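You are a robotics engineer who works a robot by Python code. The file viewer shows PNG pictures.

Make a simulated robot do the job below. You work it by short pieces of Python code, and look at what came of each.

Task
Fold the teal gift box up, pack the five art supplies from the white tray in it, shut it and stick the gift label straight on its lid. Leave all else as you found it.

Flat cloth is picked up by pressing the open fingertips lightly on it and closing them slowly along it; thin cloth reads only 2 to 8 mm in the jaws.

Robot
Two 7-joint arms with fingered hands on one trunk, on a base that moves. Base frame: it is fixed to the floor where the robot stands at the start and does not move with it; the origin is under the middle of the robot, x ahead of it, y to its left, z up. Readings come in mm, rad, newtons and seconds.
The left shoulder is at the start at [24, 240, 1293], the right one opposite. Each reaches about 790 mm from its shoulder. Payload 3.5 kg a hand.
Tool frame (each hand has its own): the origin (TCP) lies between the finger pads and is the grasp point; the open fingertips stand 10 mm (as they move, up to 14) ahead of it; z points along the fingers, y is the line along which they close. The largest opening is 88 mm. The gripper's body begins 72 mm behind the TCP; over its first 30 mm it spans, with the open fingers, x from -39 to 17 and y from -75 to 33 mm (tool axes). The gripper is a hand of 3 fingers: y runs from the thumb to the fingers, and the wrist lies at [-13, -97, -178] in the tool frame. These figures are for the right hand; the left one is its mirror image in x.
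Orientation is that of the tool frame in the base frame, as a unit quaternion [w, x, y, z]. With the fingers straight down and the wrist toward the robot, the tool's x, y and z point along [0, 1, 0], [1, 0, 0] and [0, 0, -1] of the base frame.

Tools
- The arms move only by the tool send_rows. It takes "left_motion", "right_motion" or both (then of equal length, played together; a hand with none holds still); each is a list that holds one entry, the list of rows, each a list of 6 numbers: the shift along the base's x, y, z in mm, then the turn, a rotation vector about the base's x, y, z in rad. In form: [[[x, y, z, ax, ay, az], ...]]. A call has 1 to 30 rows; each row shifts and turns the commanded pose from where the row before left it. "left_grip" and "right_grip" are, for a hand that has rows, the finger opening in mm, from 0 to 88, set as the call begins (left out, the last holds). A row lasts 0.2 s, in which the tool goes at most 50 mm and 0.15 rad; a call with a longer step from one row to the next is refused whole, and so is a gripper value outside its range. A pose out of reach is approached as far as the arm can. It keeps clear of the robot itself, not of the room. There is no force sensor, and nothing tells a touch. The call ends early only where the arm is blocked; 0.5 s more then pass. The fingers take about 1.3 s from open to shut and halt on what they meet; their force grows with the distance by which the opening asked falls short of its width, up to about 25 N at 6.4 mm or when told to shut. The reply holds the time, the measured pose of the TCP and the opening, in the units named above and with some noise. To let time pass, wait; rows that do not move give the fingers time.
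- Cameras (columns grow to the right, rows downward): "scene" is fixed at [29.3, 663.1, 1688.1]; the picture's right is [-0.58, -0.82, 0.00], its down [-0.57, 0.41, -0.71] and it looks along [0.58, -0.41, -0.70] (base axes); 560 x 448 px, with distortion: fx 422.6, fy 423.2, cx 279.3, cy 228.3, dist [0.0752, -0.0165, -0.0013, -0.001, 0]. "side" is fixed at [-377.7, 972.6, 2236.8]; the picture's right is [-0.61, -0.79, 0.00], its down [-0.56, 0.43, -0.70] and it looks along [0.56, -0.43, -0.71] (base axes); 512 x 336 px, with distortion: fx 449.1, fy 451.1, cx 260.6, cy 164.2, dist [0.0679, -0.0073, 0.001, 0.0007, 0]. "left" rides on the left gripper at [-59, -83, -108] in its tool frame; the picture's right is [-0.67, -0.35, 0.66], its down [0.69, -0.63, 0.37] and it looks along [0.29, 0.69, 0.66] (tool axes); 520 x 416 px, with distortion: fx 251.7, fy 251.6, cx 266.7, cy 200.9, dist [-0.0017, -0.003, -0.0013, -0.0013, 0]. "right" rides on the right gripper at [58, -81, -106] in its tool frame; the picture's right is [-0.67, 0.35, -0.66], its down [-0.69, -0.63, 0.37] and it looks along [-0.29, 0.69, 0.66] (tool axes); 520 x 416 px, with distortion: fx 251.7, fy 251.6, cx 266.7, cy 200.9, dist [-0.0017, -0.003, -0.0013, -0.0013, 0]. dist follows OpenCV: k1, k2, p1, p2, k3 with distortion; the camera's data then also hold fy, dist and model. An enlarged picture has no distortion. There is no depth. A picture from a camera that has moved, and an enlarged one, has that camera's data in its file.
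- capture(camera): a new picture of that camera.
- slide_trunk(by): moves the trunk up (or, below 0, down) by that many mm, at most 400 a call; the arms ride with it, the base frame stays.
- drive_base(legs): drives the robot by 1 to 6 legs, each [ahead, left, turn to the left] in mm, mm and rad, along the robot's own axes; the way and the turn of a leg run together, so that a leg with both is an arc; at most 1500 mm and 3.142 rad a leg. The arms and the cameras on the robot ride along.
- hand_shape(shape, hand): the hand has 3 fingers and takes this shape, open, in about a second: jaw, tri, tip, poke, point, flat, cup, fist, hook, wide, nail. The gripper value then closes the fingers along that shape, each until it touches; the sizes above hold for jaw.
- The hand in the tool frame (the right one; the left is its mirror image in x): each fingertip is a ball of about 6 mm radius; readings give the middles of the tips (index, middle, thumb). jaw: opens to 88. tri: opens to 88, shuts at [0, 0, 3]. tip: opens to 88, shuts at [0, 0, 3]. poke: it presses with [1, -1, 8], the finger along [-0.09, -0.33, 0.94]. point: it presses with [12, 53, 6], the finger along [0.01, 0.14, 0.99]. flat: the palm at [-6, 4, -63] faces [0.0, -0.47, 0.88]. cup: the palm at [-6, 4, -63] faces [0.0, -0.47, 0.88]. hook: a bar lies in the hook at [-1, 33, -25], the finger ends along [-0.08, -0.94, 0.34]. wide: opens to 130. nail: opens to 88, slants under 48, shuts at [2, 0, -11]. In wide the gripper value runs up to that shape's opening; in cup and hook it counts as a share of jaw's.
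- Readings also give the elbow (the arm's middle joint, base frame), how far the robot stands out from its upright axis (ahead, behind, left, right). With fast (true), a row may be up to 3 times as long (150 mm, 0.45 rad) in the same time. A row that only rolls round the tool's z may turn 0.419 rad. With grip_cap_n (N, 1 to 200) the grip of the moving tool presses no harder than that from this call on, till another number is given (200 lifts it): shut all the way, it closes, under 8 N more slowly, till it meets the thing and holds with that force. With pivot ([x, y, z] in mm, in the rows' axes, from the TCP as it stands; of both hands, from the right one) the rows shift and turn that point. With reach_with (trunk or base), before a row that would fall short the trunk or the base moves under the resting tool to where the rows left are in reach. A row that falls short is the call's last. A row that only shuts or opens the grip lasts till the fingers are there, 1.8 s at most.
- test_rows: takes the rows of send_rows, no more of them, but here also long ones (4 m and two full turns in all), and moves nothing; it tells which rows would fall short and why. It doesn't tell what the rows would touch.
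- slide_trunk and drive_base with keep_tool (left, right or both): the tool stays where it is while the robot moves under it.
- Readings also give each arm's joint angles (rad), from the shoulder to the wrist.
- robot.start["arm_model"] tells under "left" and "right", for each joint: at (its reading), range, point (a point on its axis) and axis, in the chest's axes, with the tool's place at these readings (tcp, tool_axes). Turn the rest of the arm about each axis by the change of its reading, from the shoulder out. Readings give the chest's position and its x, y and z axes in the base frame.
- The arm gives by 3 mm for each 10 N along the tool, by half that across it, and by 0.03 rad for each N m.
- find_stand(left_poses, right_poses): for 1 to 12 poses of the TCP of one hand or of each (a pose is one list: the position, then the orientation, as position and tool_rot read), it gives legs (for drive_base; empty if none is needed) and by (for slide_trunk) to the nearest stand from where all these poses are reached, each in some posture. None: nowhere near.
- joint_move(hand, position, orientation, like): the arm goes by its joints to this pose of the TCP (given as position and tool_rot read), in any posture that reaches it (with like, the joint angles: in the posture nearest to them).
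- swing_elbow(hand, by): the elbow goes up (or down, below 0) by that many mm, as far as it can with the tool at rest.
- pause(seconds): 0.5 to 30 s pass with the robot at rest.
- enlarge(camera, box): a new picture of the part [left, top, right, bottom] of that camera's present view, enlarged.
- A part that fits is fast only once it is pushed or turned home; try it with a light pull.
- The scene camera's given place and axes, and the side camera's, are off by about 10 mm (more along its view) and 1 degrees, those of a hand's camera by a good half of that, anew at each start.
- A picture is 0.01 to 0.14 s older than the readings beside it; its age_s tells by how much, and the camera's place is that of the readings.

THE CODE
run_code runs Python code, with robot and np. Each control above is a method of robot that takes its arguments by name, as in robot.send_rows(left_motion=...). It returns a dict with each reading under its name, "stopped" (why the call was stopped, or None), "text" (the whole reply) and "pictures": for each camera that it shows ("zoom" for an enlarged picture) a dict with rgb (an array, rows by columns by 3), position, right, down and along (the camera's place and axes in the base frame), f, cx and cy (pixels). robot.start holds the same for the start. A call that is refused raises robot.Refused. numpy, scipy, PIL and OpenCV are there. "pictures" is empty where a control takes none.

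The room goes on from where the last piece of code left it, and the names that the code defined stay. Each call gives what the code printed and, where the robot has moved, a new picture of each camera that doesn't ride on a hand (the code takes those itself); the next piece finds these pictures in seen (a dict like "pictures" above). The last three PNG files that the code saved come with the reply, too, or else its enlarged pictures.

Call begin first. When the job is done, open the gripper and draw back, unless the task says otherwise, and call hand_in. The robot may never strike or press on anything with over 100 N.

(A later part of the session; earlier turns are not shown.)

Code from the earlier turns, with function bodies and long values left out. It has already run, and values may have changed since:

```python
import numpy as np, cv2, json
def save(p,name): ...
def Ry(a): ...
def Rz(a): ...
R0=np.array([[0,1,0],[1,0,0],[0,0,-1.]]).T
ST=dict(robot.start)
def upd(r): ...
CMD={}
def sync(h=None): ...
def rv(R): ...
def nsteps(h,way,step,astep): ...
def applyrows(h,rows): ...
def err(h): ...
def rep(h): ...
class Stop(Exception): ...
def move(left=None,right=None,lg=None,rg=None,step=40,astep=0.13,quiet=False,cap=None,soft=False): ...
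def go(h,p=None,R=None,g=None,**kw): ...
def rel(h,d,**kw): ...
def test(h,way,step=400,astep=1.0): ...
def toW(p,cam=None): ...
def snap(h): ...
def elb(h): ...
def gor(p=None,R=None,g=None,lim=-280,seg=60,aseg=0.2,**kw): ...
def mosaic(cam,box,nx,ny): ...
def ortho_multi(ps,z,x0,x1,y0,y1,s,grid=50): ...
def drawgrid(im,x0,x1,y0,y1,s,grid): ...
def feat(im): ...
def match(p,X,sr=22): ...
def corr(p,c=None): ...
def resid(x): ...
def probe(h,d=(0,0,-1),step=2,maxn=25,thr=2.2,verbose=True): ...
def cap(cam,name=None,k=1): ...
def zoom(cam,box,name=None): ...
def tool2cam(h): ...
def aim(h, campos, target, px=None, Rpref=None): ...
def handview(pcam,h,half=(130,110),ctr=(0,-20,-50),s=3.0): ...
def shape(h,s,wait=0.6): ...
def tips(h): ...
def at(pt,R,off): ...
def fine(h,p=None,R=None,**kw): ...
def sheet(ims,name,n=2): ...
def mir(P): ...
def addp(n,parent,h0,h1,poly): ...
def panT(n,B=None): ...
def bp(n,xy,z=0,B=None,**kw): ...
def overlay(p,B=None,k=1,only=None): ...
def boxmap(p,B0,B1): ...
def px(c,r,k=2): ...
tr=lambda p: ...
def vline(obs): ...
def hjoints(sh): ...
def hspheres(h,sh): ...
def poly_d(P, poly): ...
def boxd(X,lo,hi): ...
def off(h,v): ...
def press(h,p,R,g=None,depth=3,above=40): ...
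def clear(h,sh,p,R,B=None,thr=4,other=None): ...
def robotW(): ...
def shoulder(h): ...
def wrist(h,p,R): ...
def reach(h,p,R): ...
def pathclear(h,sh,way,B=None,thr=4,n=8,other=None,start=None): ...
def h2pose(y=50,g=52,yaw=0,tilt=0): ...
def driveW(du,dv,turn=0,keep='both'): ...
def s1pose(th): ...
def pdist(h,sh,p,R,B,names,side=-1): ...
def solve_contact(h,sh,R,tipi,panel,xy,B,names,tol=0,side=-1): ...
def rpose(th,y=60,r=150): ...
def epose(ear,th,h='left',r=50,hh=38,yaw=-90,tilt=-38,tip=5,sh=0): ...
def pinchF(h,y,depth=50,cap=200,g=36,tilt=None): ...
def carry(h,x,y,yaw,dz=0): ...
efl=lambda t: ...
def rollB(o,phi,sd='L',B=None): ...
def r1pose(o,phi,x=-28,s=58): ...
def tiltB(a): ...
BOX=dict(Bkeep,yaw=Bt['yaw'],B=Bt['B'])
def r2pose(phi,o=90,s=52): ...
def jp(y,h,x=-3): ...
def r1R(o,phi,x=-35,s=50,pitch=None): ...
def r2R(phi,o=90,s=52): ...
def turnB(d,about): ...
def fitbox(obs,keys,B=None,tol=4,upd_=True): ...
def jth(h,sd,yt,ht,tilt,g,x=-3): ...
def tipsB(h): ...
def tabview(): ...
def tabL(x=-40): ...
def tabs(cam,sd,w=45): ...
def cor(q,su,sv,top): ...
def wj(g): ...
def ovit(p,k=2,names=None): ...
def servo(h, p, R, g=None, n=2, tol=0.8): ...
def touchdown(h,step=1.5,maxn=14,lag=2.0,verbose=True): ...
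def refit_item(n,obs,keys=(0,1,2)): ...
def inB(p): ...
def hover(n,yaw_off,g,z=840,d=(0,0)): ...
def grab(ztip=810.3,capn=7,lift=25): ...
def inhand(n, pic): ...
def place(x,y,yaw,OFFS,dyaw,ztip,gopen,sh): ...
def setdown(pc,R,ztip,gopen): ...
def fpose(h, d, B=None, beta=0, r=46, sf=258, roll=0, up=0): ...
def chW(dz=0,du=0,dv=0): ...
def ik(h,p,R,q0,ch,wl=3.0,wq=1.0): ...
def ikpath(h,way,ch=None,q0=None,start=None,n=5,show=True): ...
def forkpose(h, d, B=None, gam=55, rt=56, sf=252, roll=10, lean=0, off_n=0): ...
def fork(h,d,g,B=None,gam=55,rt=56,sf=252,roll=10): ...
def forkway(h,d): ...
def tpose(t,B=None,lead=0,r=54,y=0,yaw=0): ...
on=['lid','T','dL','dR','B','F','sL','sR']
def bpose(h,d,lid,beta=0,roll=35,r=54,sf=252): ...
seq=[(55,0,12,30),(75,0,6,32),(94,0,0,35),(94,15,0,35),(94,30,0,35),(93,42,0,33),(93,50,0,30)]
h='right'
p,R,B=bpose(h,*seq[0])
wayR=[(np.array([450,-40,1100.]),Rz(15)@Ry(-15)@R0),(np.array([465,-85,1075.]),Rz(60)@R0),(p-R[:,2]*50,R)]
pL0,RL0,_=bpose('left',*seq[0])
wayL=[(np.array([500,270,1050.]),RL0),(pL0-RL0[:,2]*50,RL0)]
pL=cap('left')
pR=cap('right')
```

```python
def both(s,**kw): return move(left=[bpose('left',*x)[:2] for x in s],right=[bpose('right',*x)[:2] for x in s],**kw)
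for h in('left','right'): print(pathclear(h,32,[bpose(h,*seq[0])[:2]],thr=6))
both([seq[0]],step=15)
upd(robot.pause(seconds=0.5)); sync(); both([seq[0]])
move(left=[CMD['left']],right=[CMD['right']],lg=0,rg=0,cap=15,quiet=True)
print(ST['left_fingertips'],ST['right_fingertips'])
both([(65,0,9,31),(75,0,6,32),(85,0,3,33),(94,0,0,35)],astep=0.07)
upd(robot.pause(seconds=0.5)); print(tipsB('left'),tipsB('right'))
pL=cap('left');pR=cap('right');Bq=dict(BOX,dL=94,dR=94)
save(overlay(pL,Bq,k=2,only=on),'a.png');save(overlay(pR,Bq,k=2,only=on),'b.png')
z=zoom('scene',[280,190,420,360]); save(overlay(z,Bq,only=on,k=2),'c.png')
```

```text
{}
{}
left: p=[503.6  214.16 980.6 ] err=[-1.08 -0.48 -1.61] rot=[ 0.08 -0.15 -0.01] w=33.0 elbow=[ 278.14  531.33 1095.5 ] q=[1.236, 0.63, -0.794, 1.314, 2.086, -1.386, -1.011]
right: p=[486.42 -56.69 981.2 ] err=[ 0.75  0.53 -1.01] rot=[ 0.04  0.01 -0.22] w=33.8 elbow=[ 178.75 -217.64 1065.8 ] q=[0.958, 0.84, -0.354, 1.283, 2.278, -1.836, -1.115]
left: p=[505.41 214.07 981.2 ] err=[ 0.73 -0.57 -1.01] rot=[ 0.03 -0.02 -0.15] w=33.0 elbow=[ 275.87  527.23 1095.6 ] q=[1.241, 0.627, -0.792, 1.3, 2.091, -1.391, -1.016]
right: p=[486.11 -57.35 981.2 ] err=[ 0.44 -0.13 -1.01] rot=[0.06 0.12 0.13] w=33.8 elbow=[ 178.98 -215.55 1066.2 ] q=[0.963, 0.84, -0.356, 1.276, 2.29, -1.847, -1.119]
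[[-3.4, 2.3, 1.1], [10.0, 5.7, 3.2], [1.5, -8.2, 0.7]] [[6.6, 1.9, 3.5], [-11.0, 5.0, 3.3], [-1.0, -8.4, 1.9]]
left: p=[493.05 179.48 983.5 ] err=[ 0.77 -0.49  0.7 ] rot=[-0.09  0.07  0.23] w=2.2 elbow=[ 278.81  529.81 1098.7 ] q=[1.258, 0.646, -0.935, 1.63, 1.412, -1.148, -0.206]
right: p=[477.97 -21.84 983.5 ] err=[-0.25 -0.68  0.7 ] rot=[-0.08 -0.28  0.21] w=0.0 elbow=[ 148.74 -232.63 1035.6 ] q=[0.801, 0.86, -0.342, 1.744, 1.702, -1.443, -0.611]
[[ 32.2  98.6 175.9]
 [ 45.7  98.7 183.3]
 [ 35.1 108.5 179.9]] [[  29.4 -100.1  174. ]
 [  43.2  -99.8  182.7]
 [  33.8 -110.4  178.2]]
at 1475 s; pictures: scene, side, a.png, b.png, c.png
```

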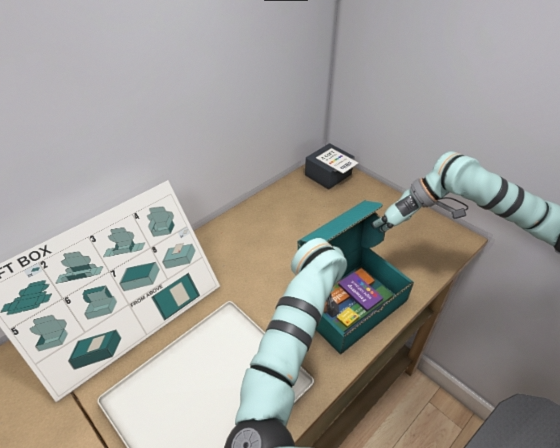

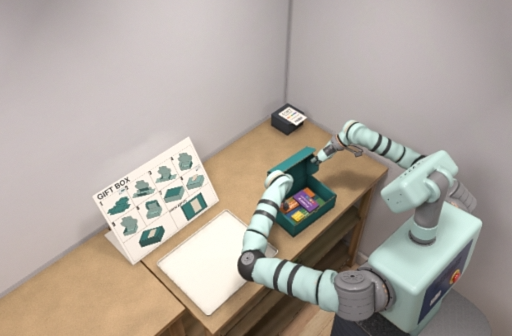

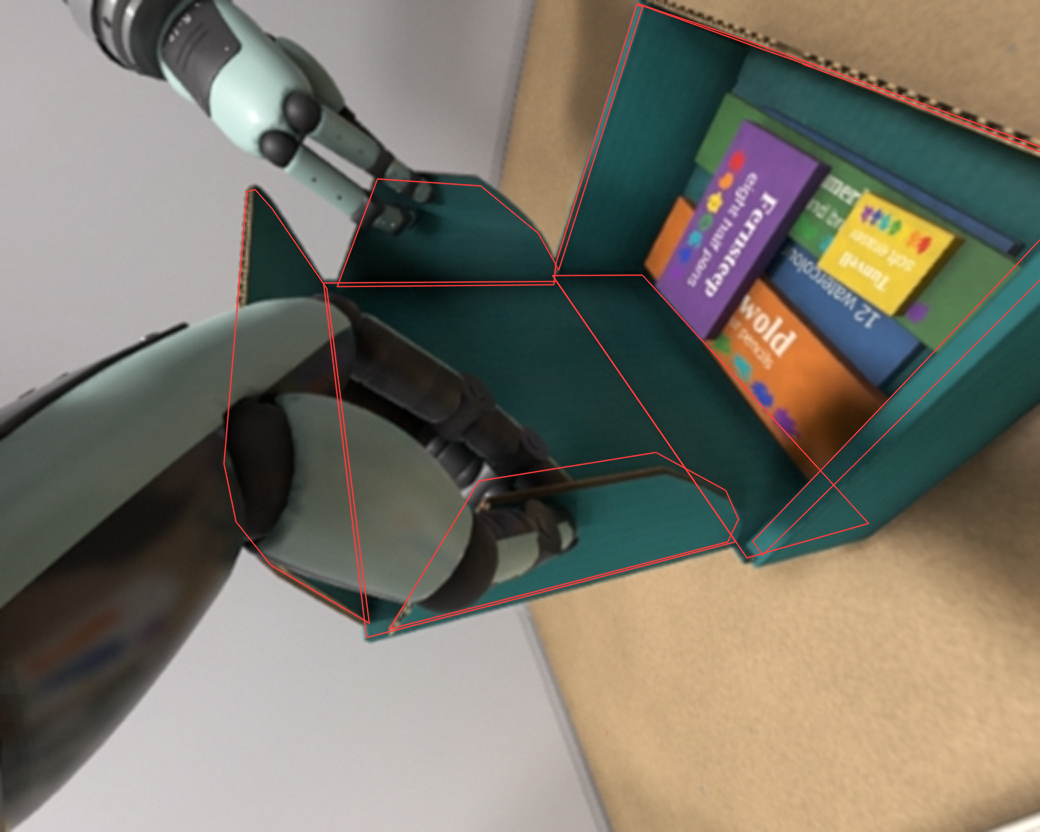

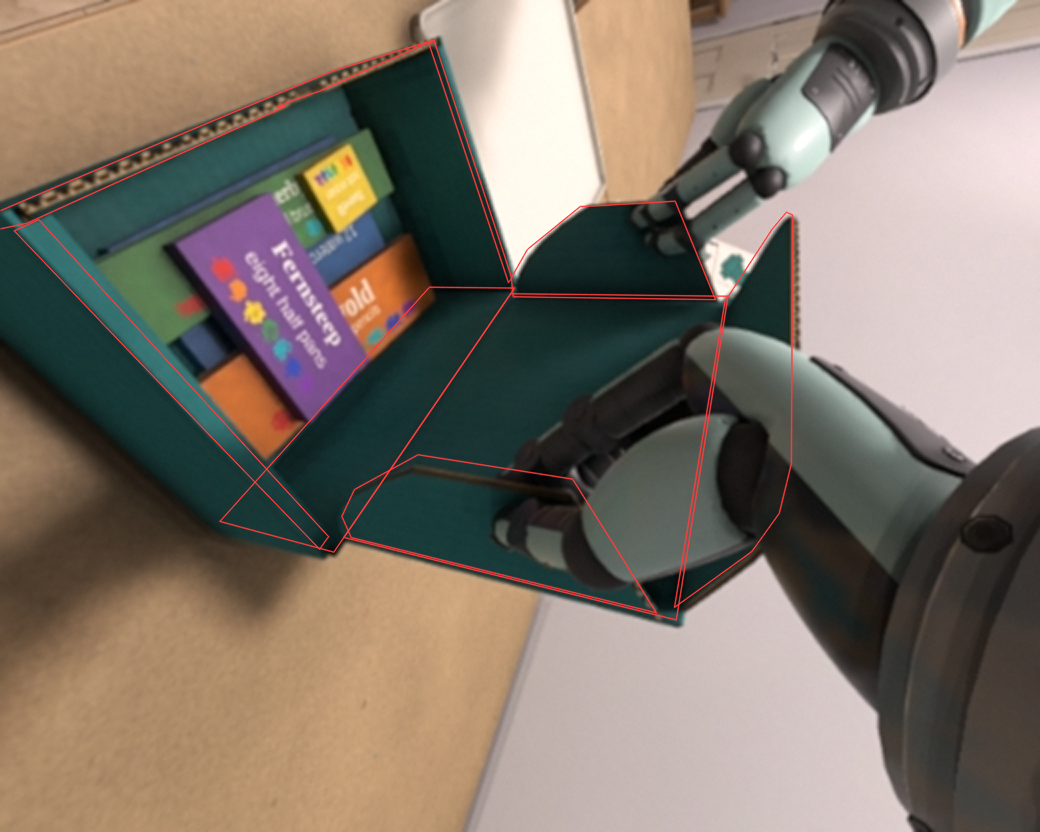

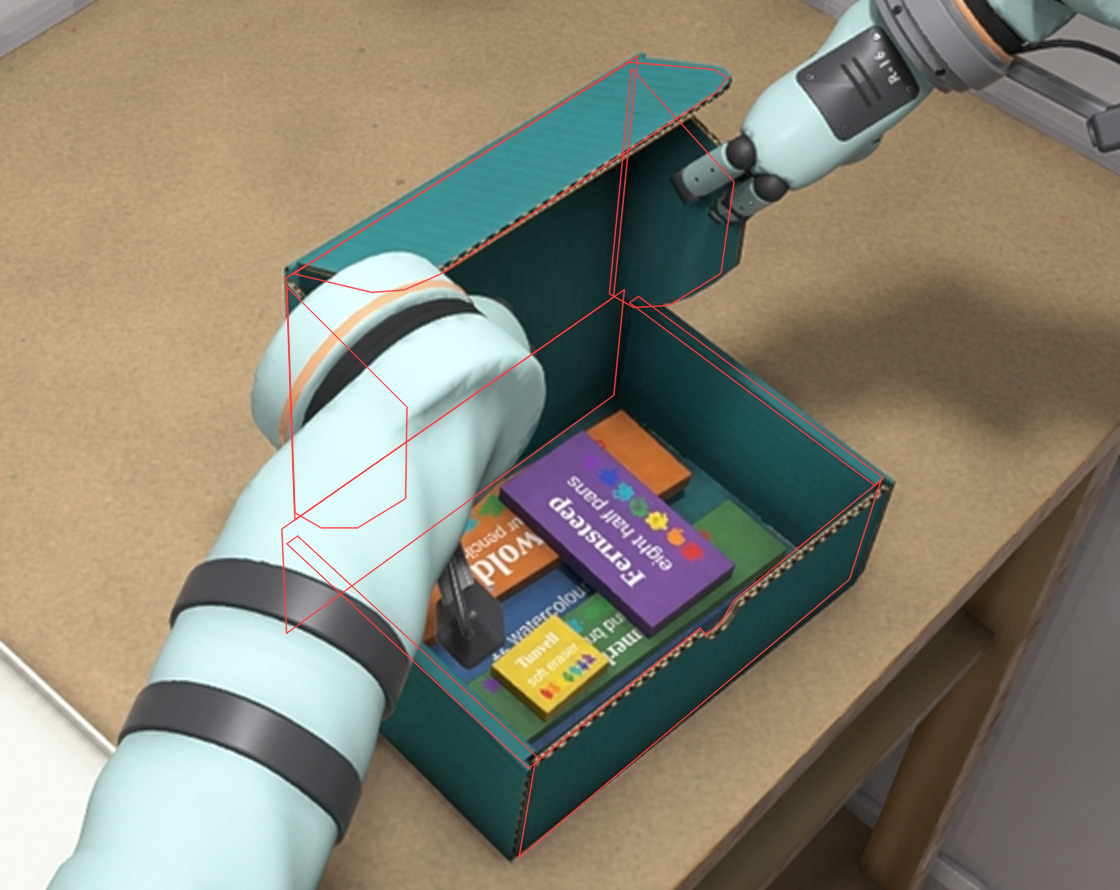

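```python
DL,DR=96.5,99.5
def both2(s,**kw): return move(left=[bpose('left',DL,l,0,ro)[:2] for l,ro in s],right=[bpose('right',DR,l,0,ro)[:2] for l,ro in s],**kw)
both2([(0,35),(5,35),(10,35)],astep=0.06)
upd(robot.pause(seconds=0.5)); print(tipsB('left'),tipsB('right'))
Bq=dict(BOX,dL=93,dR=93,lid=10)
zL=zoom('left',[260,170,440,330]);zR=zoom('right',[90,170,270,330])
save(overlay(zL,Bq,k=2,only=on),'a.png');save(overlay(zR,Bq,k=2,only=on),'b.png')
z=zoom('scene',[280,190,420,360]); save(overlay(z,Bq,only=on,k=2),'c.png')
```

```text
left: p=[476.38 179.08 973.8 ] err=[1.78 0.3  0.91] rot=[-0.06  0.14  0.02] w=2.2 elbow=[ 268.72  538.29 1076.8 ] q=[1.171, 0.663, -0.97, 1.808, 1.058, -1.108, -0.028]
right: p=[461.27 -16.06 974.9 ] err=[-0.21 -1.39  1.97] rot=[ 0.04 -0.26  0.31] w=0.0 elbow=[ 113.06 -236.7  1004.8 ] q=[0.632, 0.841, -0.307, 1.957, 1.372, -1.276, -0.539]
[[ 16.7  97.  165.8]
 [ 28.6  97.7 175.4]
 [ 18.4 107.1 170.3]] [[  15.   -95.5  166. ]
 [  26.5  -94.8  175.4]
 [  16.5 -105.6  169.5]]
at 1477 s; pictures: scene, side, a.png, b.png, c.png
```

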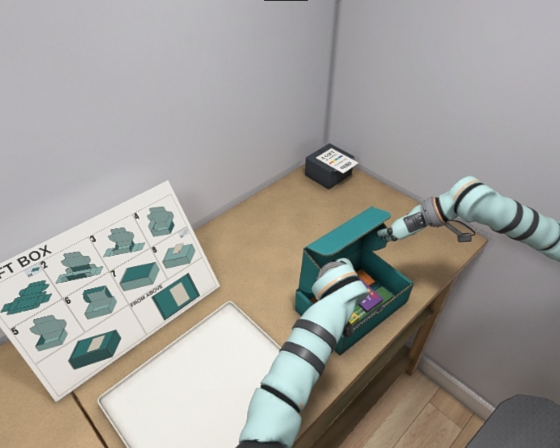

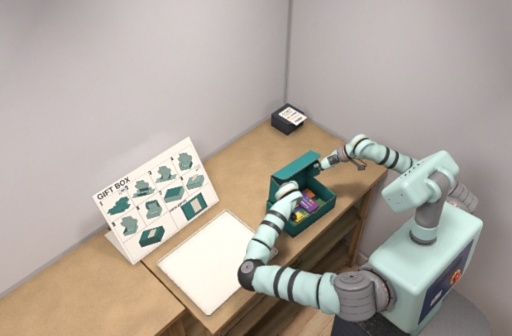

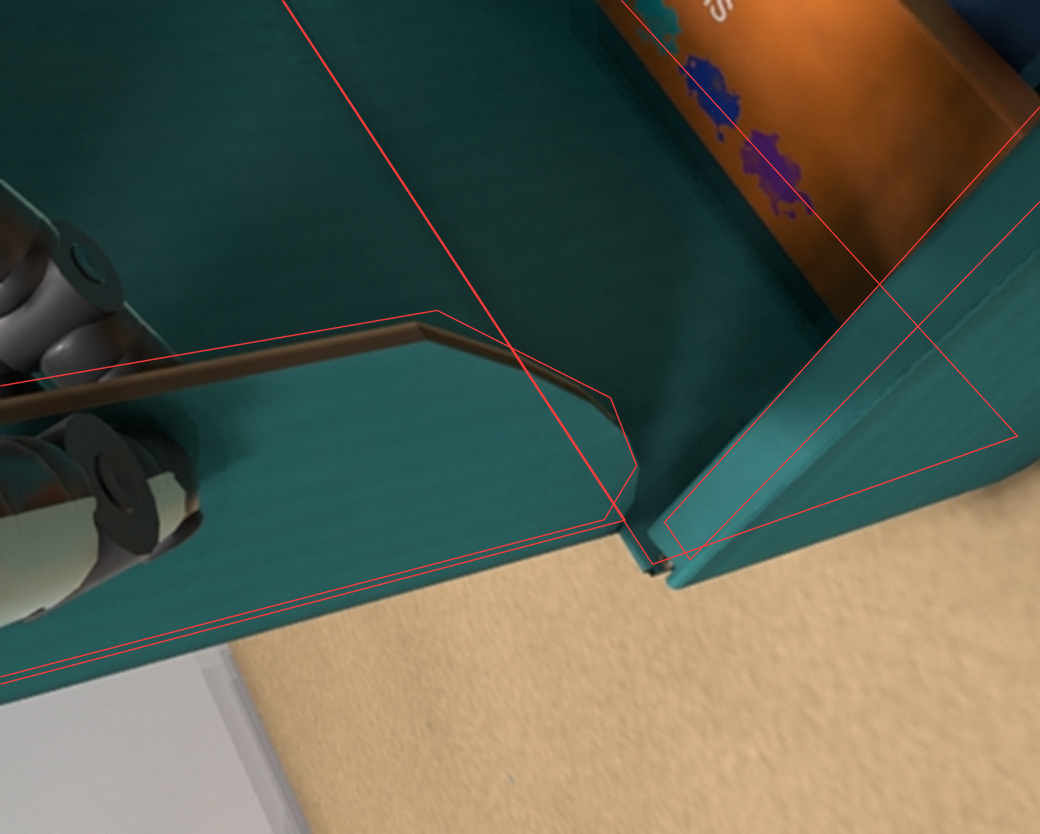

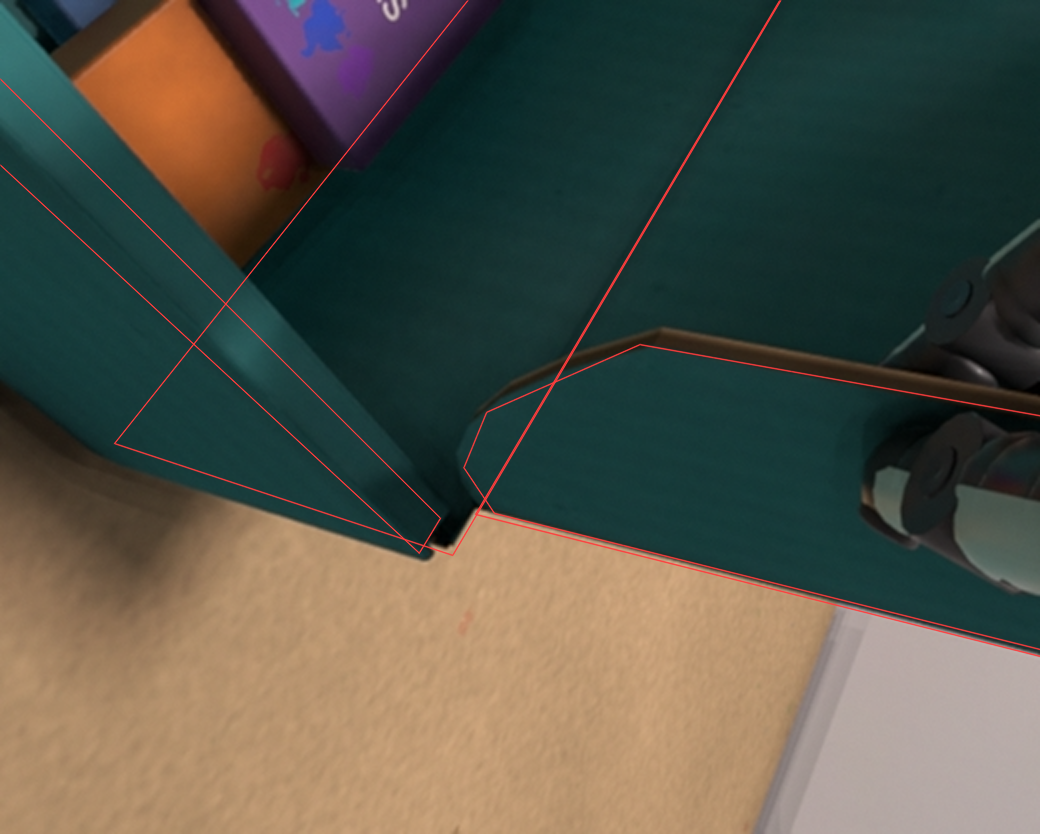

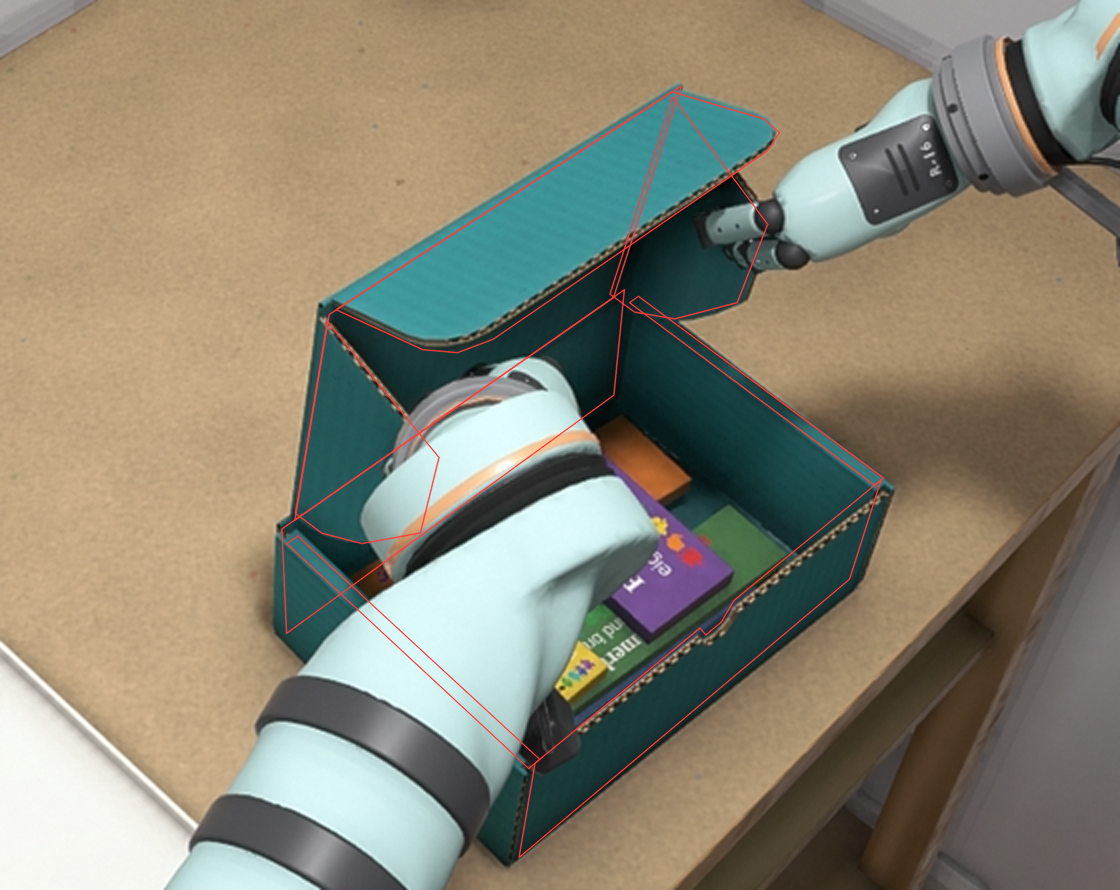

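```python
both2([(16,35),(22,35),(27,35),(32,35)],astep=0.06)
upd(robot.pause(seconds=0.5)); print(tipsB('left'),tipsB('right'))
Bq=dict(BOX,dL=93,dR=93,lid=32)
zL=zoom('left',[240,150,460,350]);zR=zoom('right',[70,150,290,350])
save(overlay(zL,Bq,k=2,only=on),'a.png');save(overlay(zR,Bq,k=2,only=on),'b.png')
z=zoom('scene',[280,190,420,360]); save(overlay(z,Bq,only=on,k=2),'c.png')
```

```text
left: p=[445.09 181.   942.  ] err=[1.85 0.03 0.67] rot=[-0.25  0.18  0.15] w=3.7 elbow=[219.21 555.55 993.  ] q=[0.862, 0.606, -0.988, 1.995, 0.321, -1.023, 0.031]
right: p=[429.16 -13.6  942.9 ] err=[-0.92 -1.13  1.38] rot=[-0.09 -0.28  0.16] w=0.0 elbow=[  21.07 -217.27  937.7 ] q=[0.264, 0.696, -0.237, 2.136, 0.894, -0.852, -0.876]
[[-12.4  96.1 134.6]
 [ -7.2  96.  144.4]
 [-13.5 106.3 138.6]] [[ -13.5  -94.6  135.8]
 [  -8.   -94.7  146.5]
 [ -14.2 -105.1  138.6]]
at 1479 s; pictures: scene, side, a.png, b.png, c.png
```

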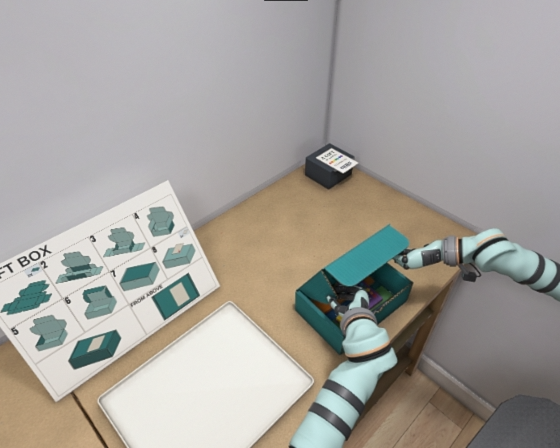

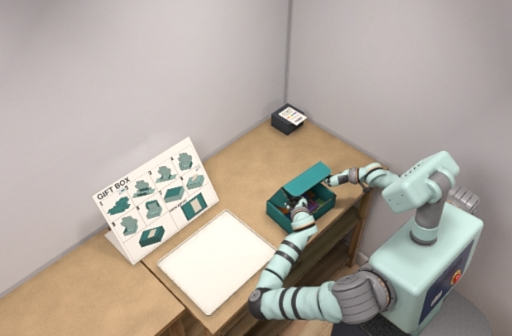

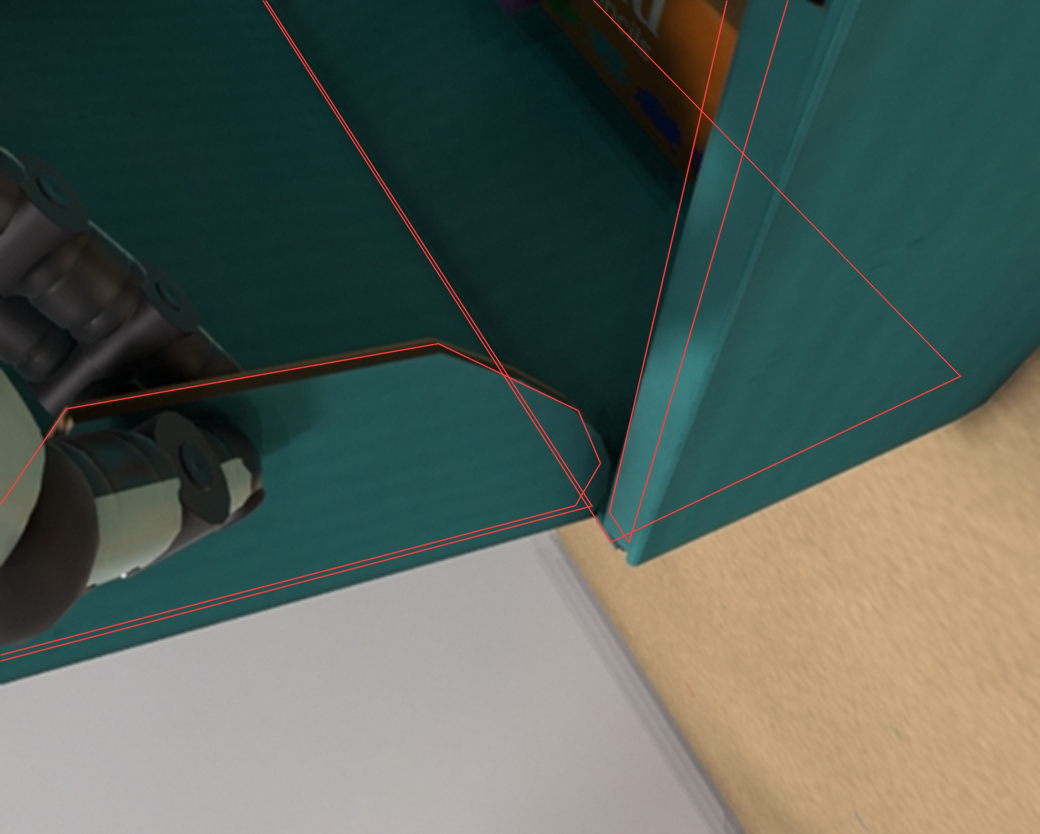

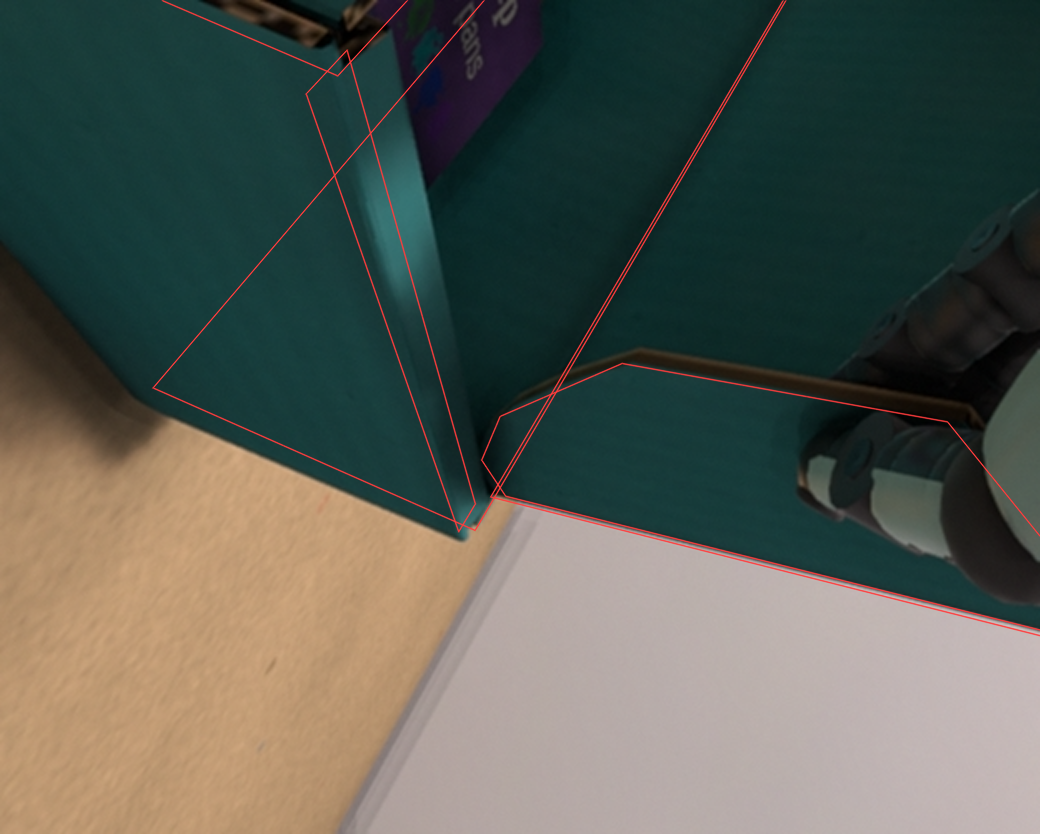

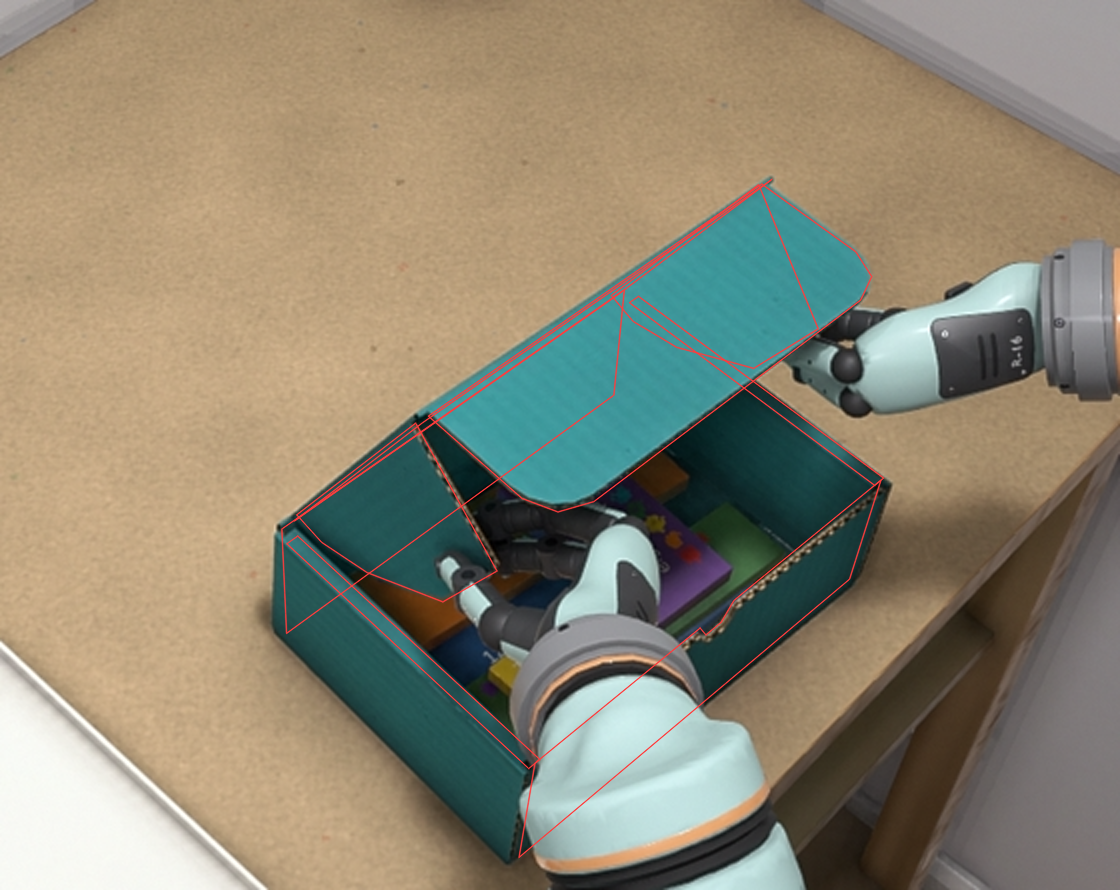

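```python
for l,ro in((38,35),(44,34),(50,33),(53,32),(56,32)):
    for h,D in(('left',DL),('right',DR)):
        p,R,B=bpose(h,D,l,0,ro); print(l,h,{k:v for k,v in clear(h,8,p,R,B,thr=12).items() if not k.endswith(('-dL','-dR'))})
s=[(38,35),(44,34),(49,33),(53,32)]
print(test('left',[bpose('left',DL,l,0,ro)[:2] for l,ro in s])); print(test('right',[bpose('right',DR,l,0,ro)[:2] for l,ro in s]))
```

```text
38 left {'palm-T': 11.3}
38 right {'palm-T': 9.9}
44 left {'palm-T': 10.0}
44 right {'palm-T': 8.6}
50 left {'palm-T': 8.7}
50 right {'palm-T': 7.3}
53 left {'palm-T': 7.4}
53 right {'palm-T': 6.0}
56 left {'palm-T': 7.4, 'th1-sL': 11.1, 'thTip-sL': 11.9}
56 right {'palm-T': 6.0, 'thMeta-oR': 10.9, 'th1-sR': 10.8, 'thTip-sR': 11.8, 'thMeta-sR': 10.6}
every row is in reach
left fingertips at the last pose, as now bent (base frame): [[397.0, 245.0, 899.0], [399.0, 245.0, 910.0], [394.0, 255.0, 902.0]]
every row is in reach
right fingertips at the last pose, as now bent (base frame): [[413.0, 54.0, 900.0], [415.0, 54.0, 912.0], [412.0, 45.0, 902.0]]
at 1479 s; pictures: scene, side
```

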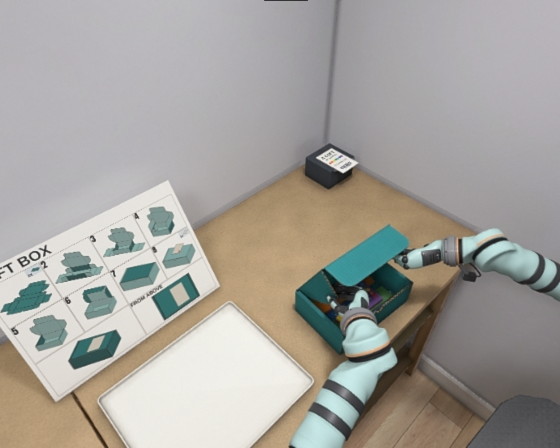

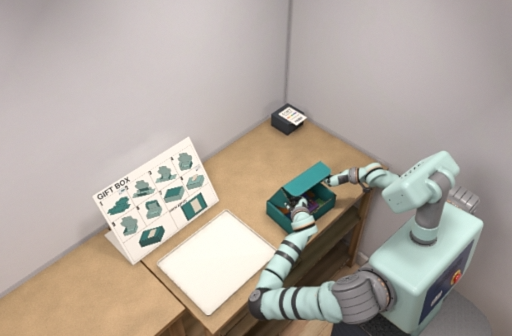

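```python
both2([(38,35),(44,34),(49,33),(53,32),(56,32)],astep=0.06)
upd(robot.pause(seconds=0.5)); print(tipsB('left'),tipsB('right'))
Bq=dict(BOX,dL=93,dR=93,lid=56)
zL=zoom('left',[200,130,460,370]);zR=zoom('right',[70,130,330,370])
save(overlay(zL,Bq,k=2,only=on),'a.png');save(overlay(zR,Bq,k=2,only=on),'b.png')
z=zoom('scene',[280,210,420,360]); save(overlay(z,Bq,only=on,k=2),'c.png')
```

```text
left: p=[425.47 184.31 899.8 ] err=[0.26 2.06 3.36] rot=[ 0.06 -0.12  0.04] w=3.0 elbow=[138.64 550.59 921.8 ] q=[0.55, 0.497, -0.993, 1.878, -0.586, -0.684, 0.115]
right: p=[411.34 -12.3  897.5 ] err=[-0.59 -1.07  0.74] rot=[-0.49 -0.28  0.07] w=0.0 elbow=[ -40.35 -200.46  918.7 ] q=[0.063, 0.642, -0.356, 1.99, 0.559, -0.113, -1.337]
[[-31.6  98.5  92.1]
 [-30.1  99.3 101.9]
 [-31.5 108.7  94.4]] [[ -31.2  -94.5   91. ]
 [ -28.6  -94.7  103.4]
 [ -31.6 -105.    93.7]]
at 1482 s; pictures: scene, side, a.png, b.png, c.png
```

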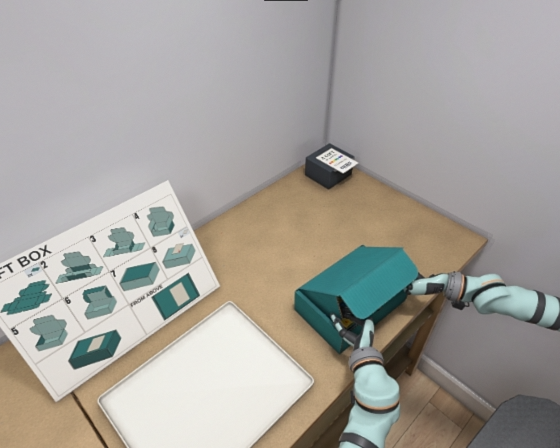

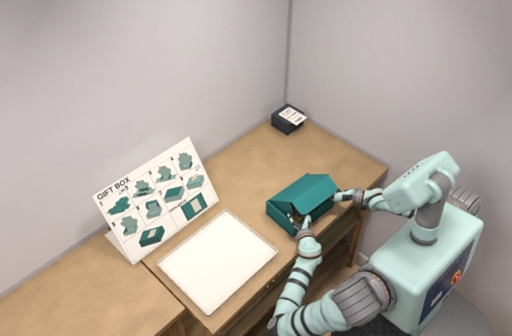

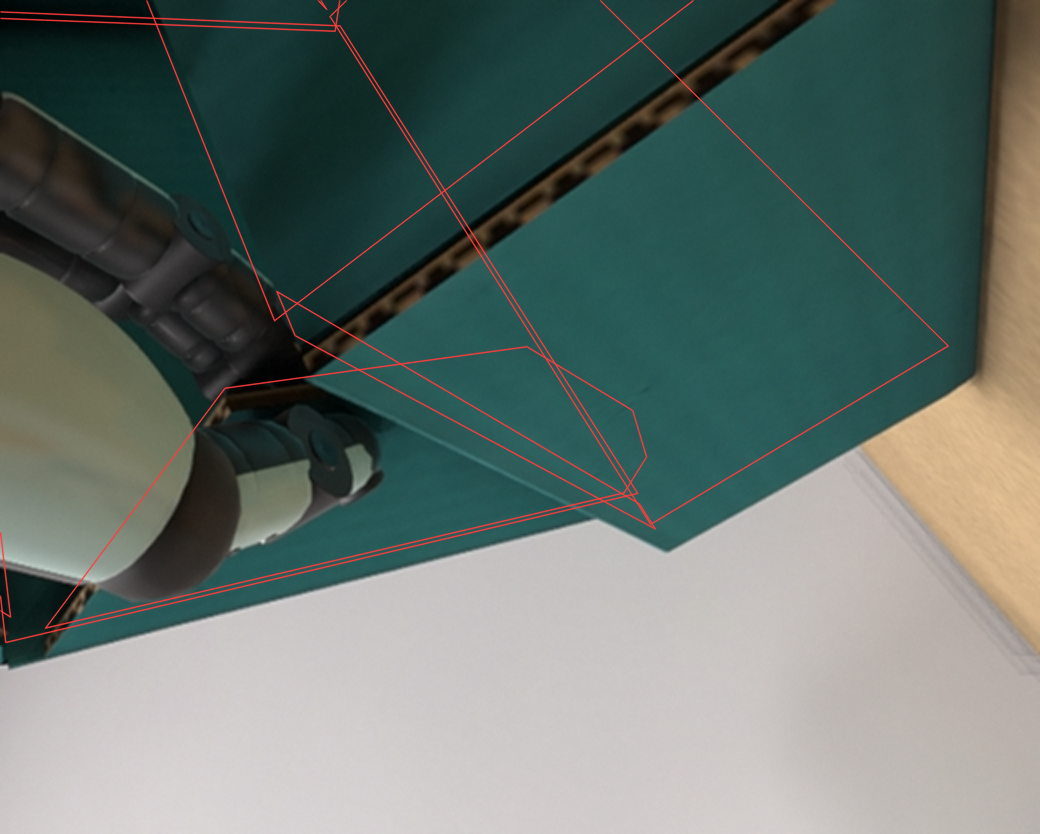

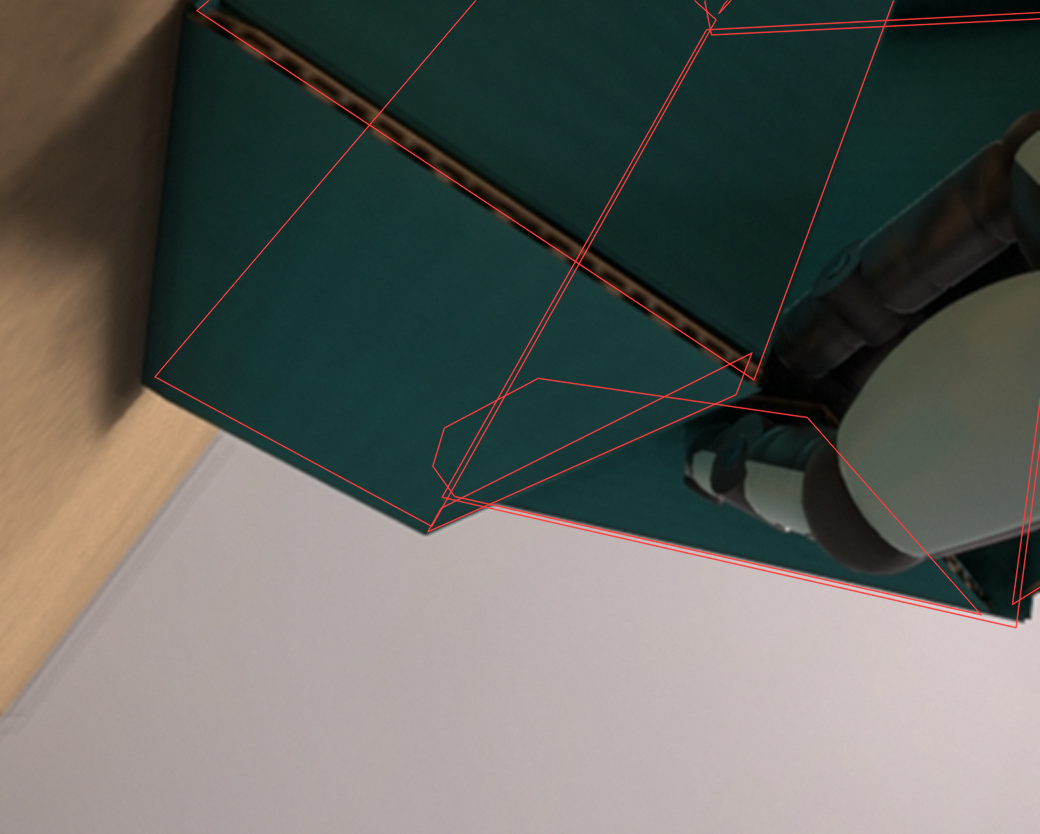

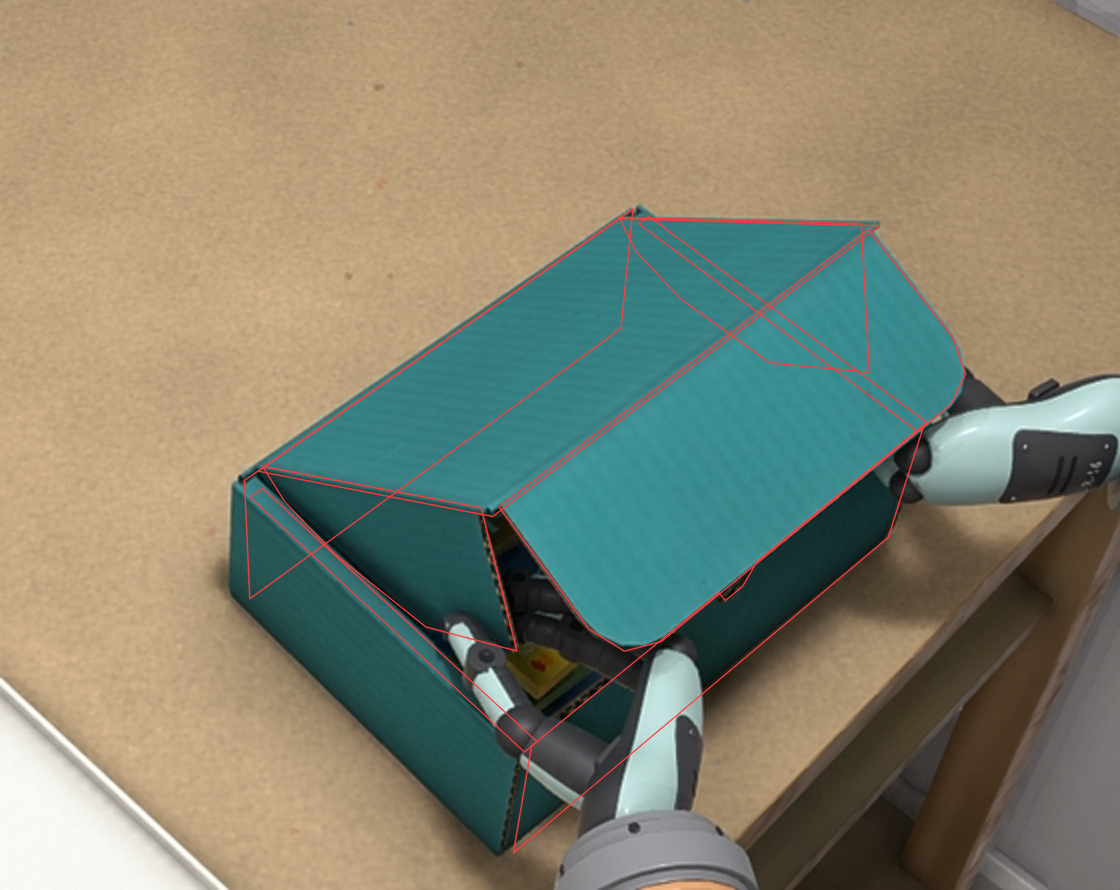

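```python
obs=[(z,'base',(76.75+1.5,117,-3),px(231,593)),(z,'base',(-76.75,117,-3),px(499,855)),(z,'base',(-78.25,-113,-3),px(888,540)),
     (z,'lid',(301.2,104.7,-3),px(486,510)),(z,'lid',(301.2,-104.7,-3),px(879,222)),(z,'lid',(151.7,104.7,-3),px(259,466))]
BOX.update(lid=56,dL=90,dR=90)
fitbox(obs,['x','y','yaw','lid'],tol=6,upd_=False)
def cpose(h,lid,t,g,b=42,y=8,B=None,gap=0,yaw=0):
    B=dict(BOX if B is None else B,lid=lid,T=t); J=hjoints(g); D=np.linalg.norm(((J[5]+J[8])/2-J[2])[1:])
    th=bp('T',(301.2+b,y),-3-6.5,B=B)
    from scipy.optimize import brentq
    fi=lambda a: bp('lid',(301.2-a,y),-3-6.5-gap,B=B)
    a=brentq(lambda a:np.linalg.norm(fi(a)-th)-D,-5 if t<85 else 15,130)
    yt=fi(a)-th; yt/=np.linalg.norm(yt); xt=panT('lid',B)[:3,1]; R=np.c_[xt,yt,np.cross(xt,yt)]
    return at(th,R,off(h,J[2])),R,B,a
for g in(60,70):
  for l,t in((56,64.5),(56,85),(56,104),(64,104),(72,104)):
    p,R,B,a=cpose('left',l,t,g); print(g,l,t,'a%.0f'%a,p.round(0),R[:,2].round(2),clear('left',g,p,R,B,thr=5,other=(8,)+CMD['right']))
```

```text
{'x': 453.1, 'y': 81.0, 'yaw': -4.4, 'lid': 57.1} resid [ 1.3  1.3  1.4  1.7  1.6  0.3  0.5  0.  -1.3  0.3 -3.4 -4. ]
60 56 64.5 a32 [411.  93. 958.] [-0.03  0.   -1.  ] {'ixTip-lid': -0.1, 'mdTip-lid': 0.1, 'thTip-T': 0.5}
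60 56 85 a40 [417.  92. 949.] [ 0.09 -0.01 -1.  ] {'ixTip-lid': -0.1, 'mdTip-lid': 0.2, 'thTip-T': 0.5}
60 56 104 a53 [427.  91. 940.] [ 0.12 -0.01 -0.99] {'ixTip-lid': -0.2, 'mdTip-lid': 0.3, 'thTip-T': 0.5}
60 64 104 a53 [419.  92. 925.] [ 0.26 -0.02 -0.97] {'ixTip-lid': -0.2, 'mdTip-lid': 0.3, 'thTip-T': 0.5}
60 72 104 a53 [414.  92. 908.] [ 0.39 -0.03 -0.92] {'ixTip-lid': -0.2, 'mdTip-lid': 0.3, 'thTip-T': 0.5}
70 56 64.5 a44 [416.  92. 954.] [-0.12  0.01 -0.99] {'ixTip-lid': -0.3, 'mdTip-lid': -0.3, 'thTip-T': 0.5}
70 56 85 a53 [423.  92. 945.] [-0.02  0.   -1.  ] {'ixTip-lid': -0.3, 'mdTip-lid': -0.2, 'thTip-T': 0.5}
70 56 104 a66 [433.  91. 936.] [ 0. -0. -1.] {'ixTip-lid': -0.3, 'mdTip-lid': -0.2, 'thTip-T': 0.5}
70 64 104 a66 [426.  92. 921.] [ 0.14 -0.01 -0.99] {'ixTip-lid': -0.3, 'mdTip-lid': -0.2, 'thTip-T': 0.5}
70 72 104 a66 [420.  92. 905.] [ 0.28 -0.02 -0.96] {'ixTip-lid': -0.3, 'mdTip-lid': -0.2, 'thTip-T': 0.5}
at 1482 s; pictures: none, as the robot has not moved
```

```python
pl,Rl=CMD['left'];pr,Rr=CMD['right']; ey=panT('base')[:3,1]; ex=panT('base')[:3,0]
move(left=[(pl+ey*2.5,Rl)],right=[(pr-ey*4,Rr)],quiet=True)
go('left',g=22,cap=200)
pl=CMD['left'][0]
BOX.update(x=452.5,y=82.5,yaw=-4.6,lid=56.5)
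wl=[(pl-ex*42+ey*2,Rl),(pl-ex*55+ey*60,Rl),(pl-ex*40+ey*75+[0,0,90],Rl)]
print(pathclear('left',22,wl,thr=5)); print(test('left',wl))
move(left=wl[:2],step=20)
z=zoom('scene',[280,210,420,360]); save(overlay(z,only=on,k=2),'c.png')
pL=cap('left'); save(overlay(pL,k=2,only=on),'a.png')
```

```text
left: p=[424.39 185.8  898.7 ] err=[-0.99  1.05  2.26] rot=[0.07 0.04 0.03] w=23.2 elbow=[138.09 549.67 924.9 ] q=[0.548, 0.503, -0.99, 1.881, -0.586, -0.682, 0.115]
{'thTip-dL': 3.0}
every row is in reach
left fingertips at the last pose, as now bent (base frame): [[351.0, 305.0, 983.0], [353.0, 305.0, 997.0], [345.0, 339.0, 985.0]]
left: p=[376.13 249.33 896.5 ] err=[1.43 0.89 0.06] rot=[0.07 0.04 0.03] w=23.1 elbow=[ 84.63 611.69 928.3 ] q=[0.361, 0.693, -0.96, 2.107, -0.682, -0.661, 0.161]
at 1486 s; pictures: scene, side, c.png, a.png
```

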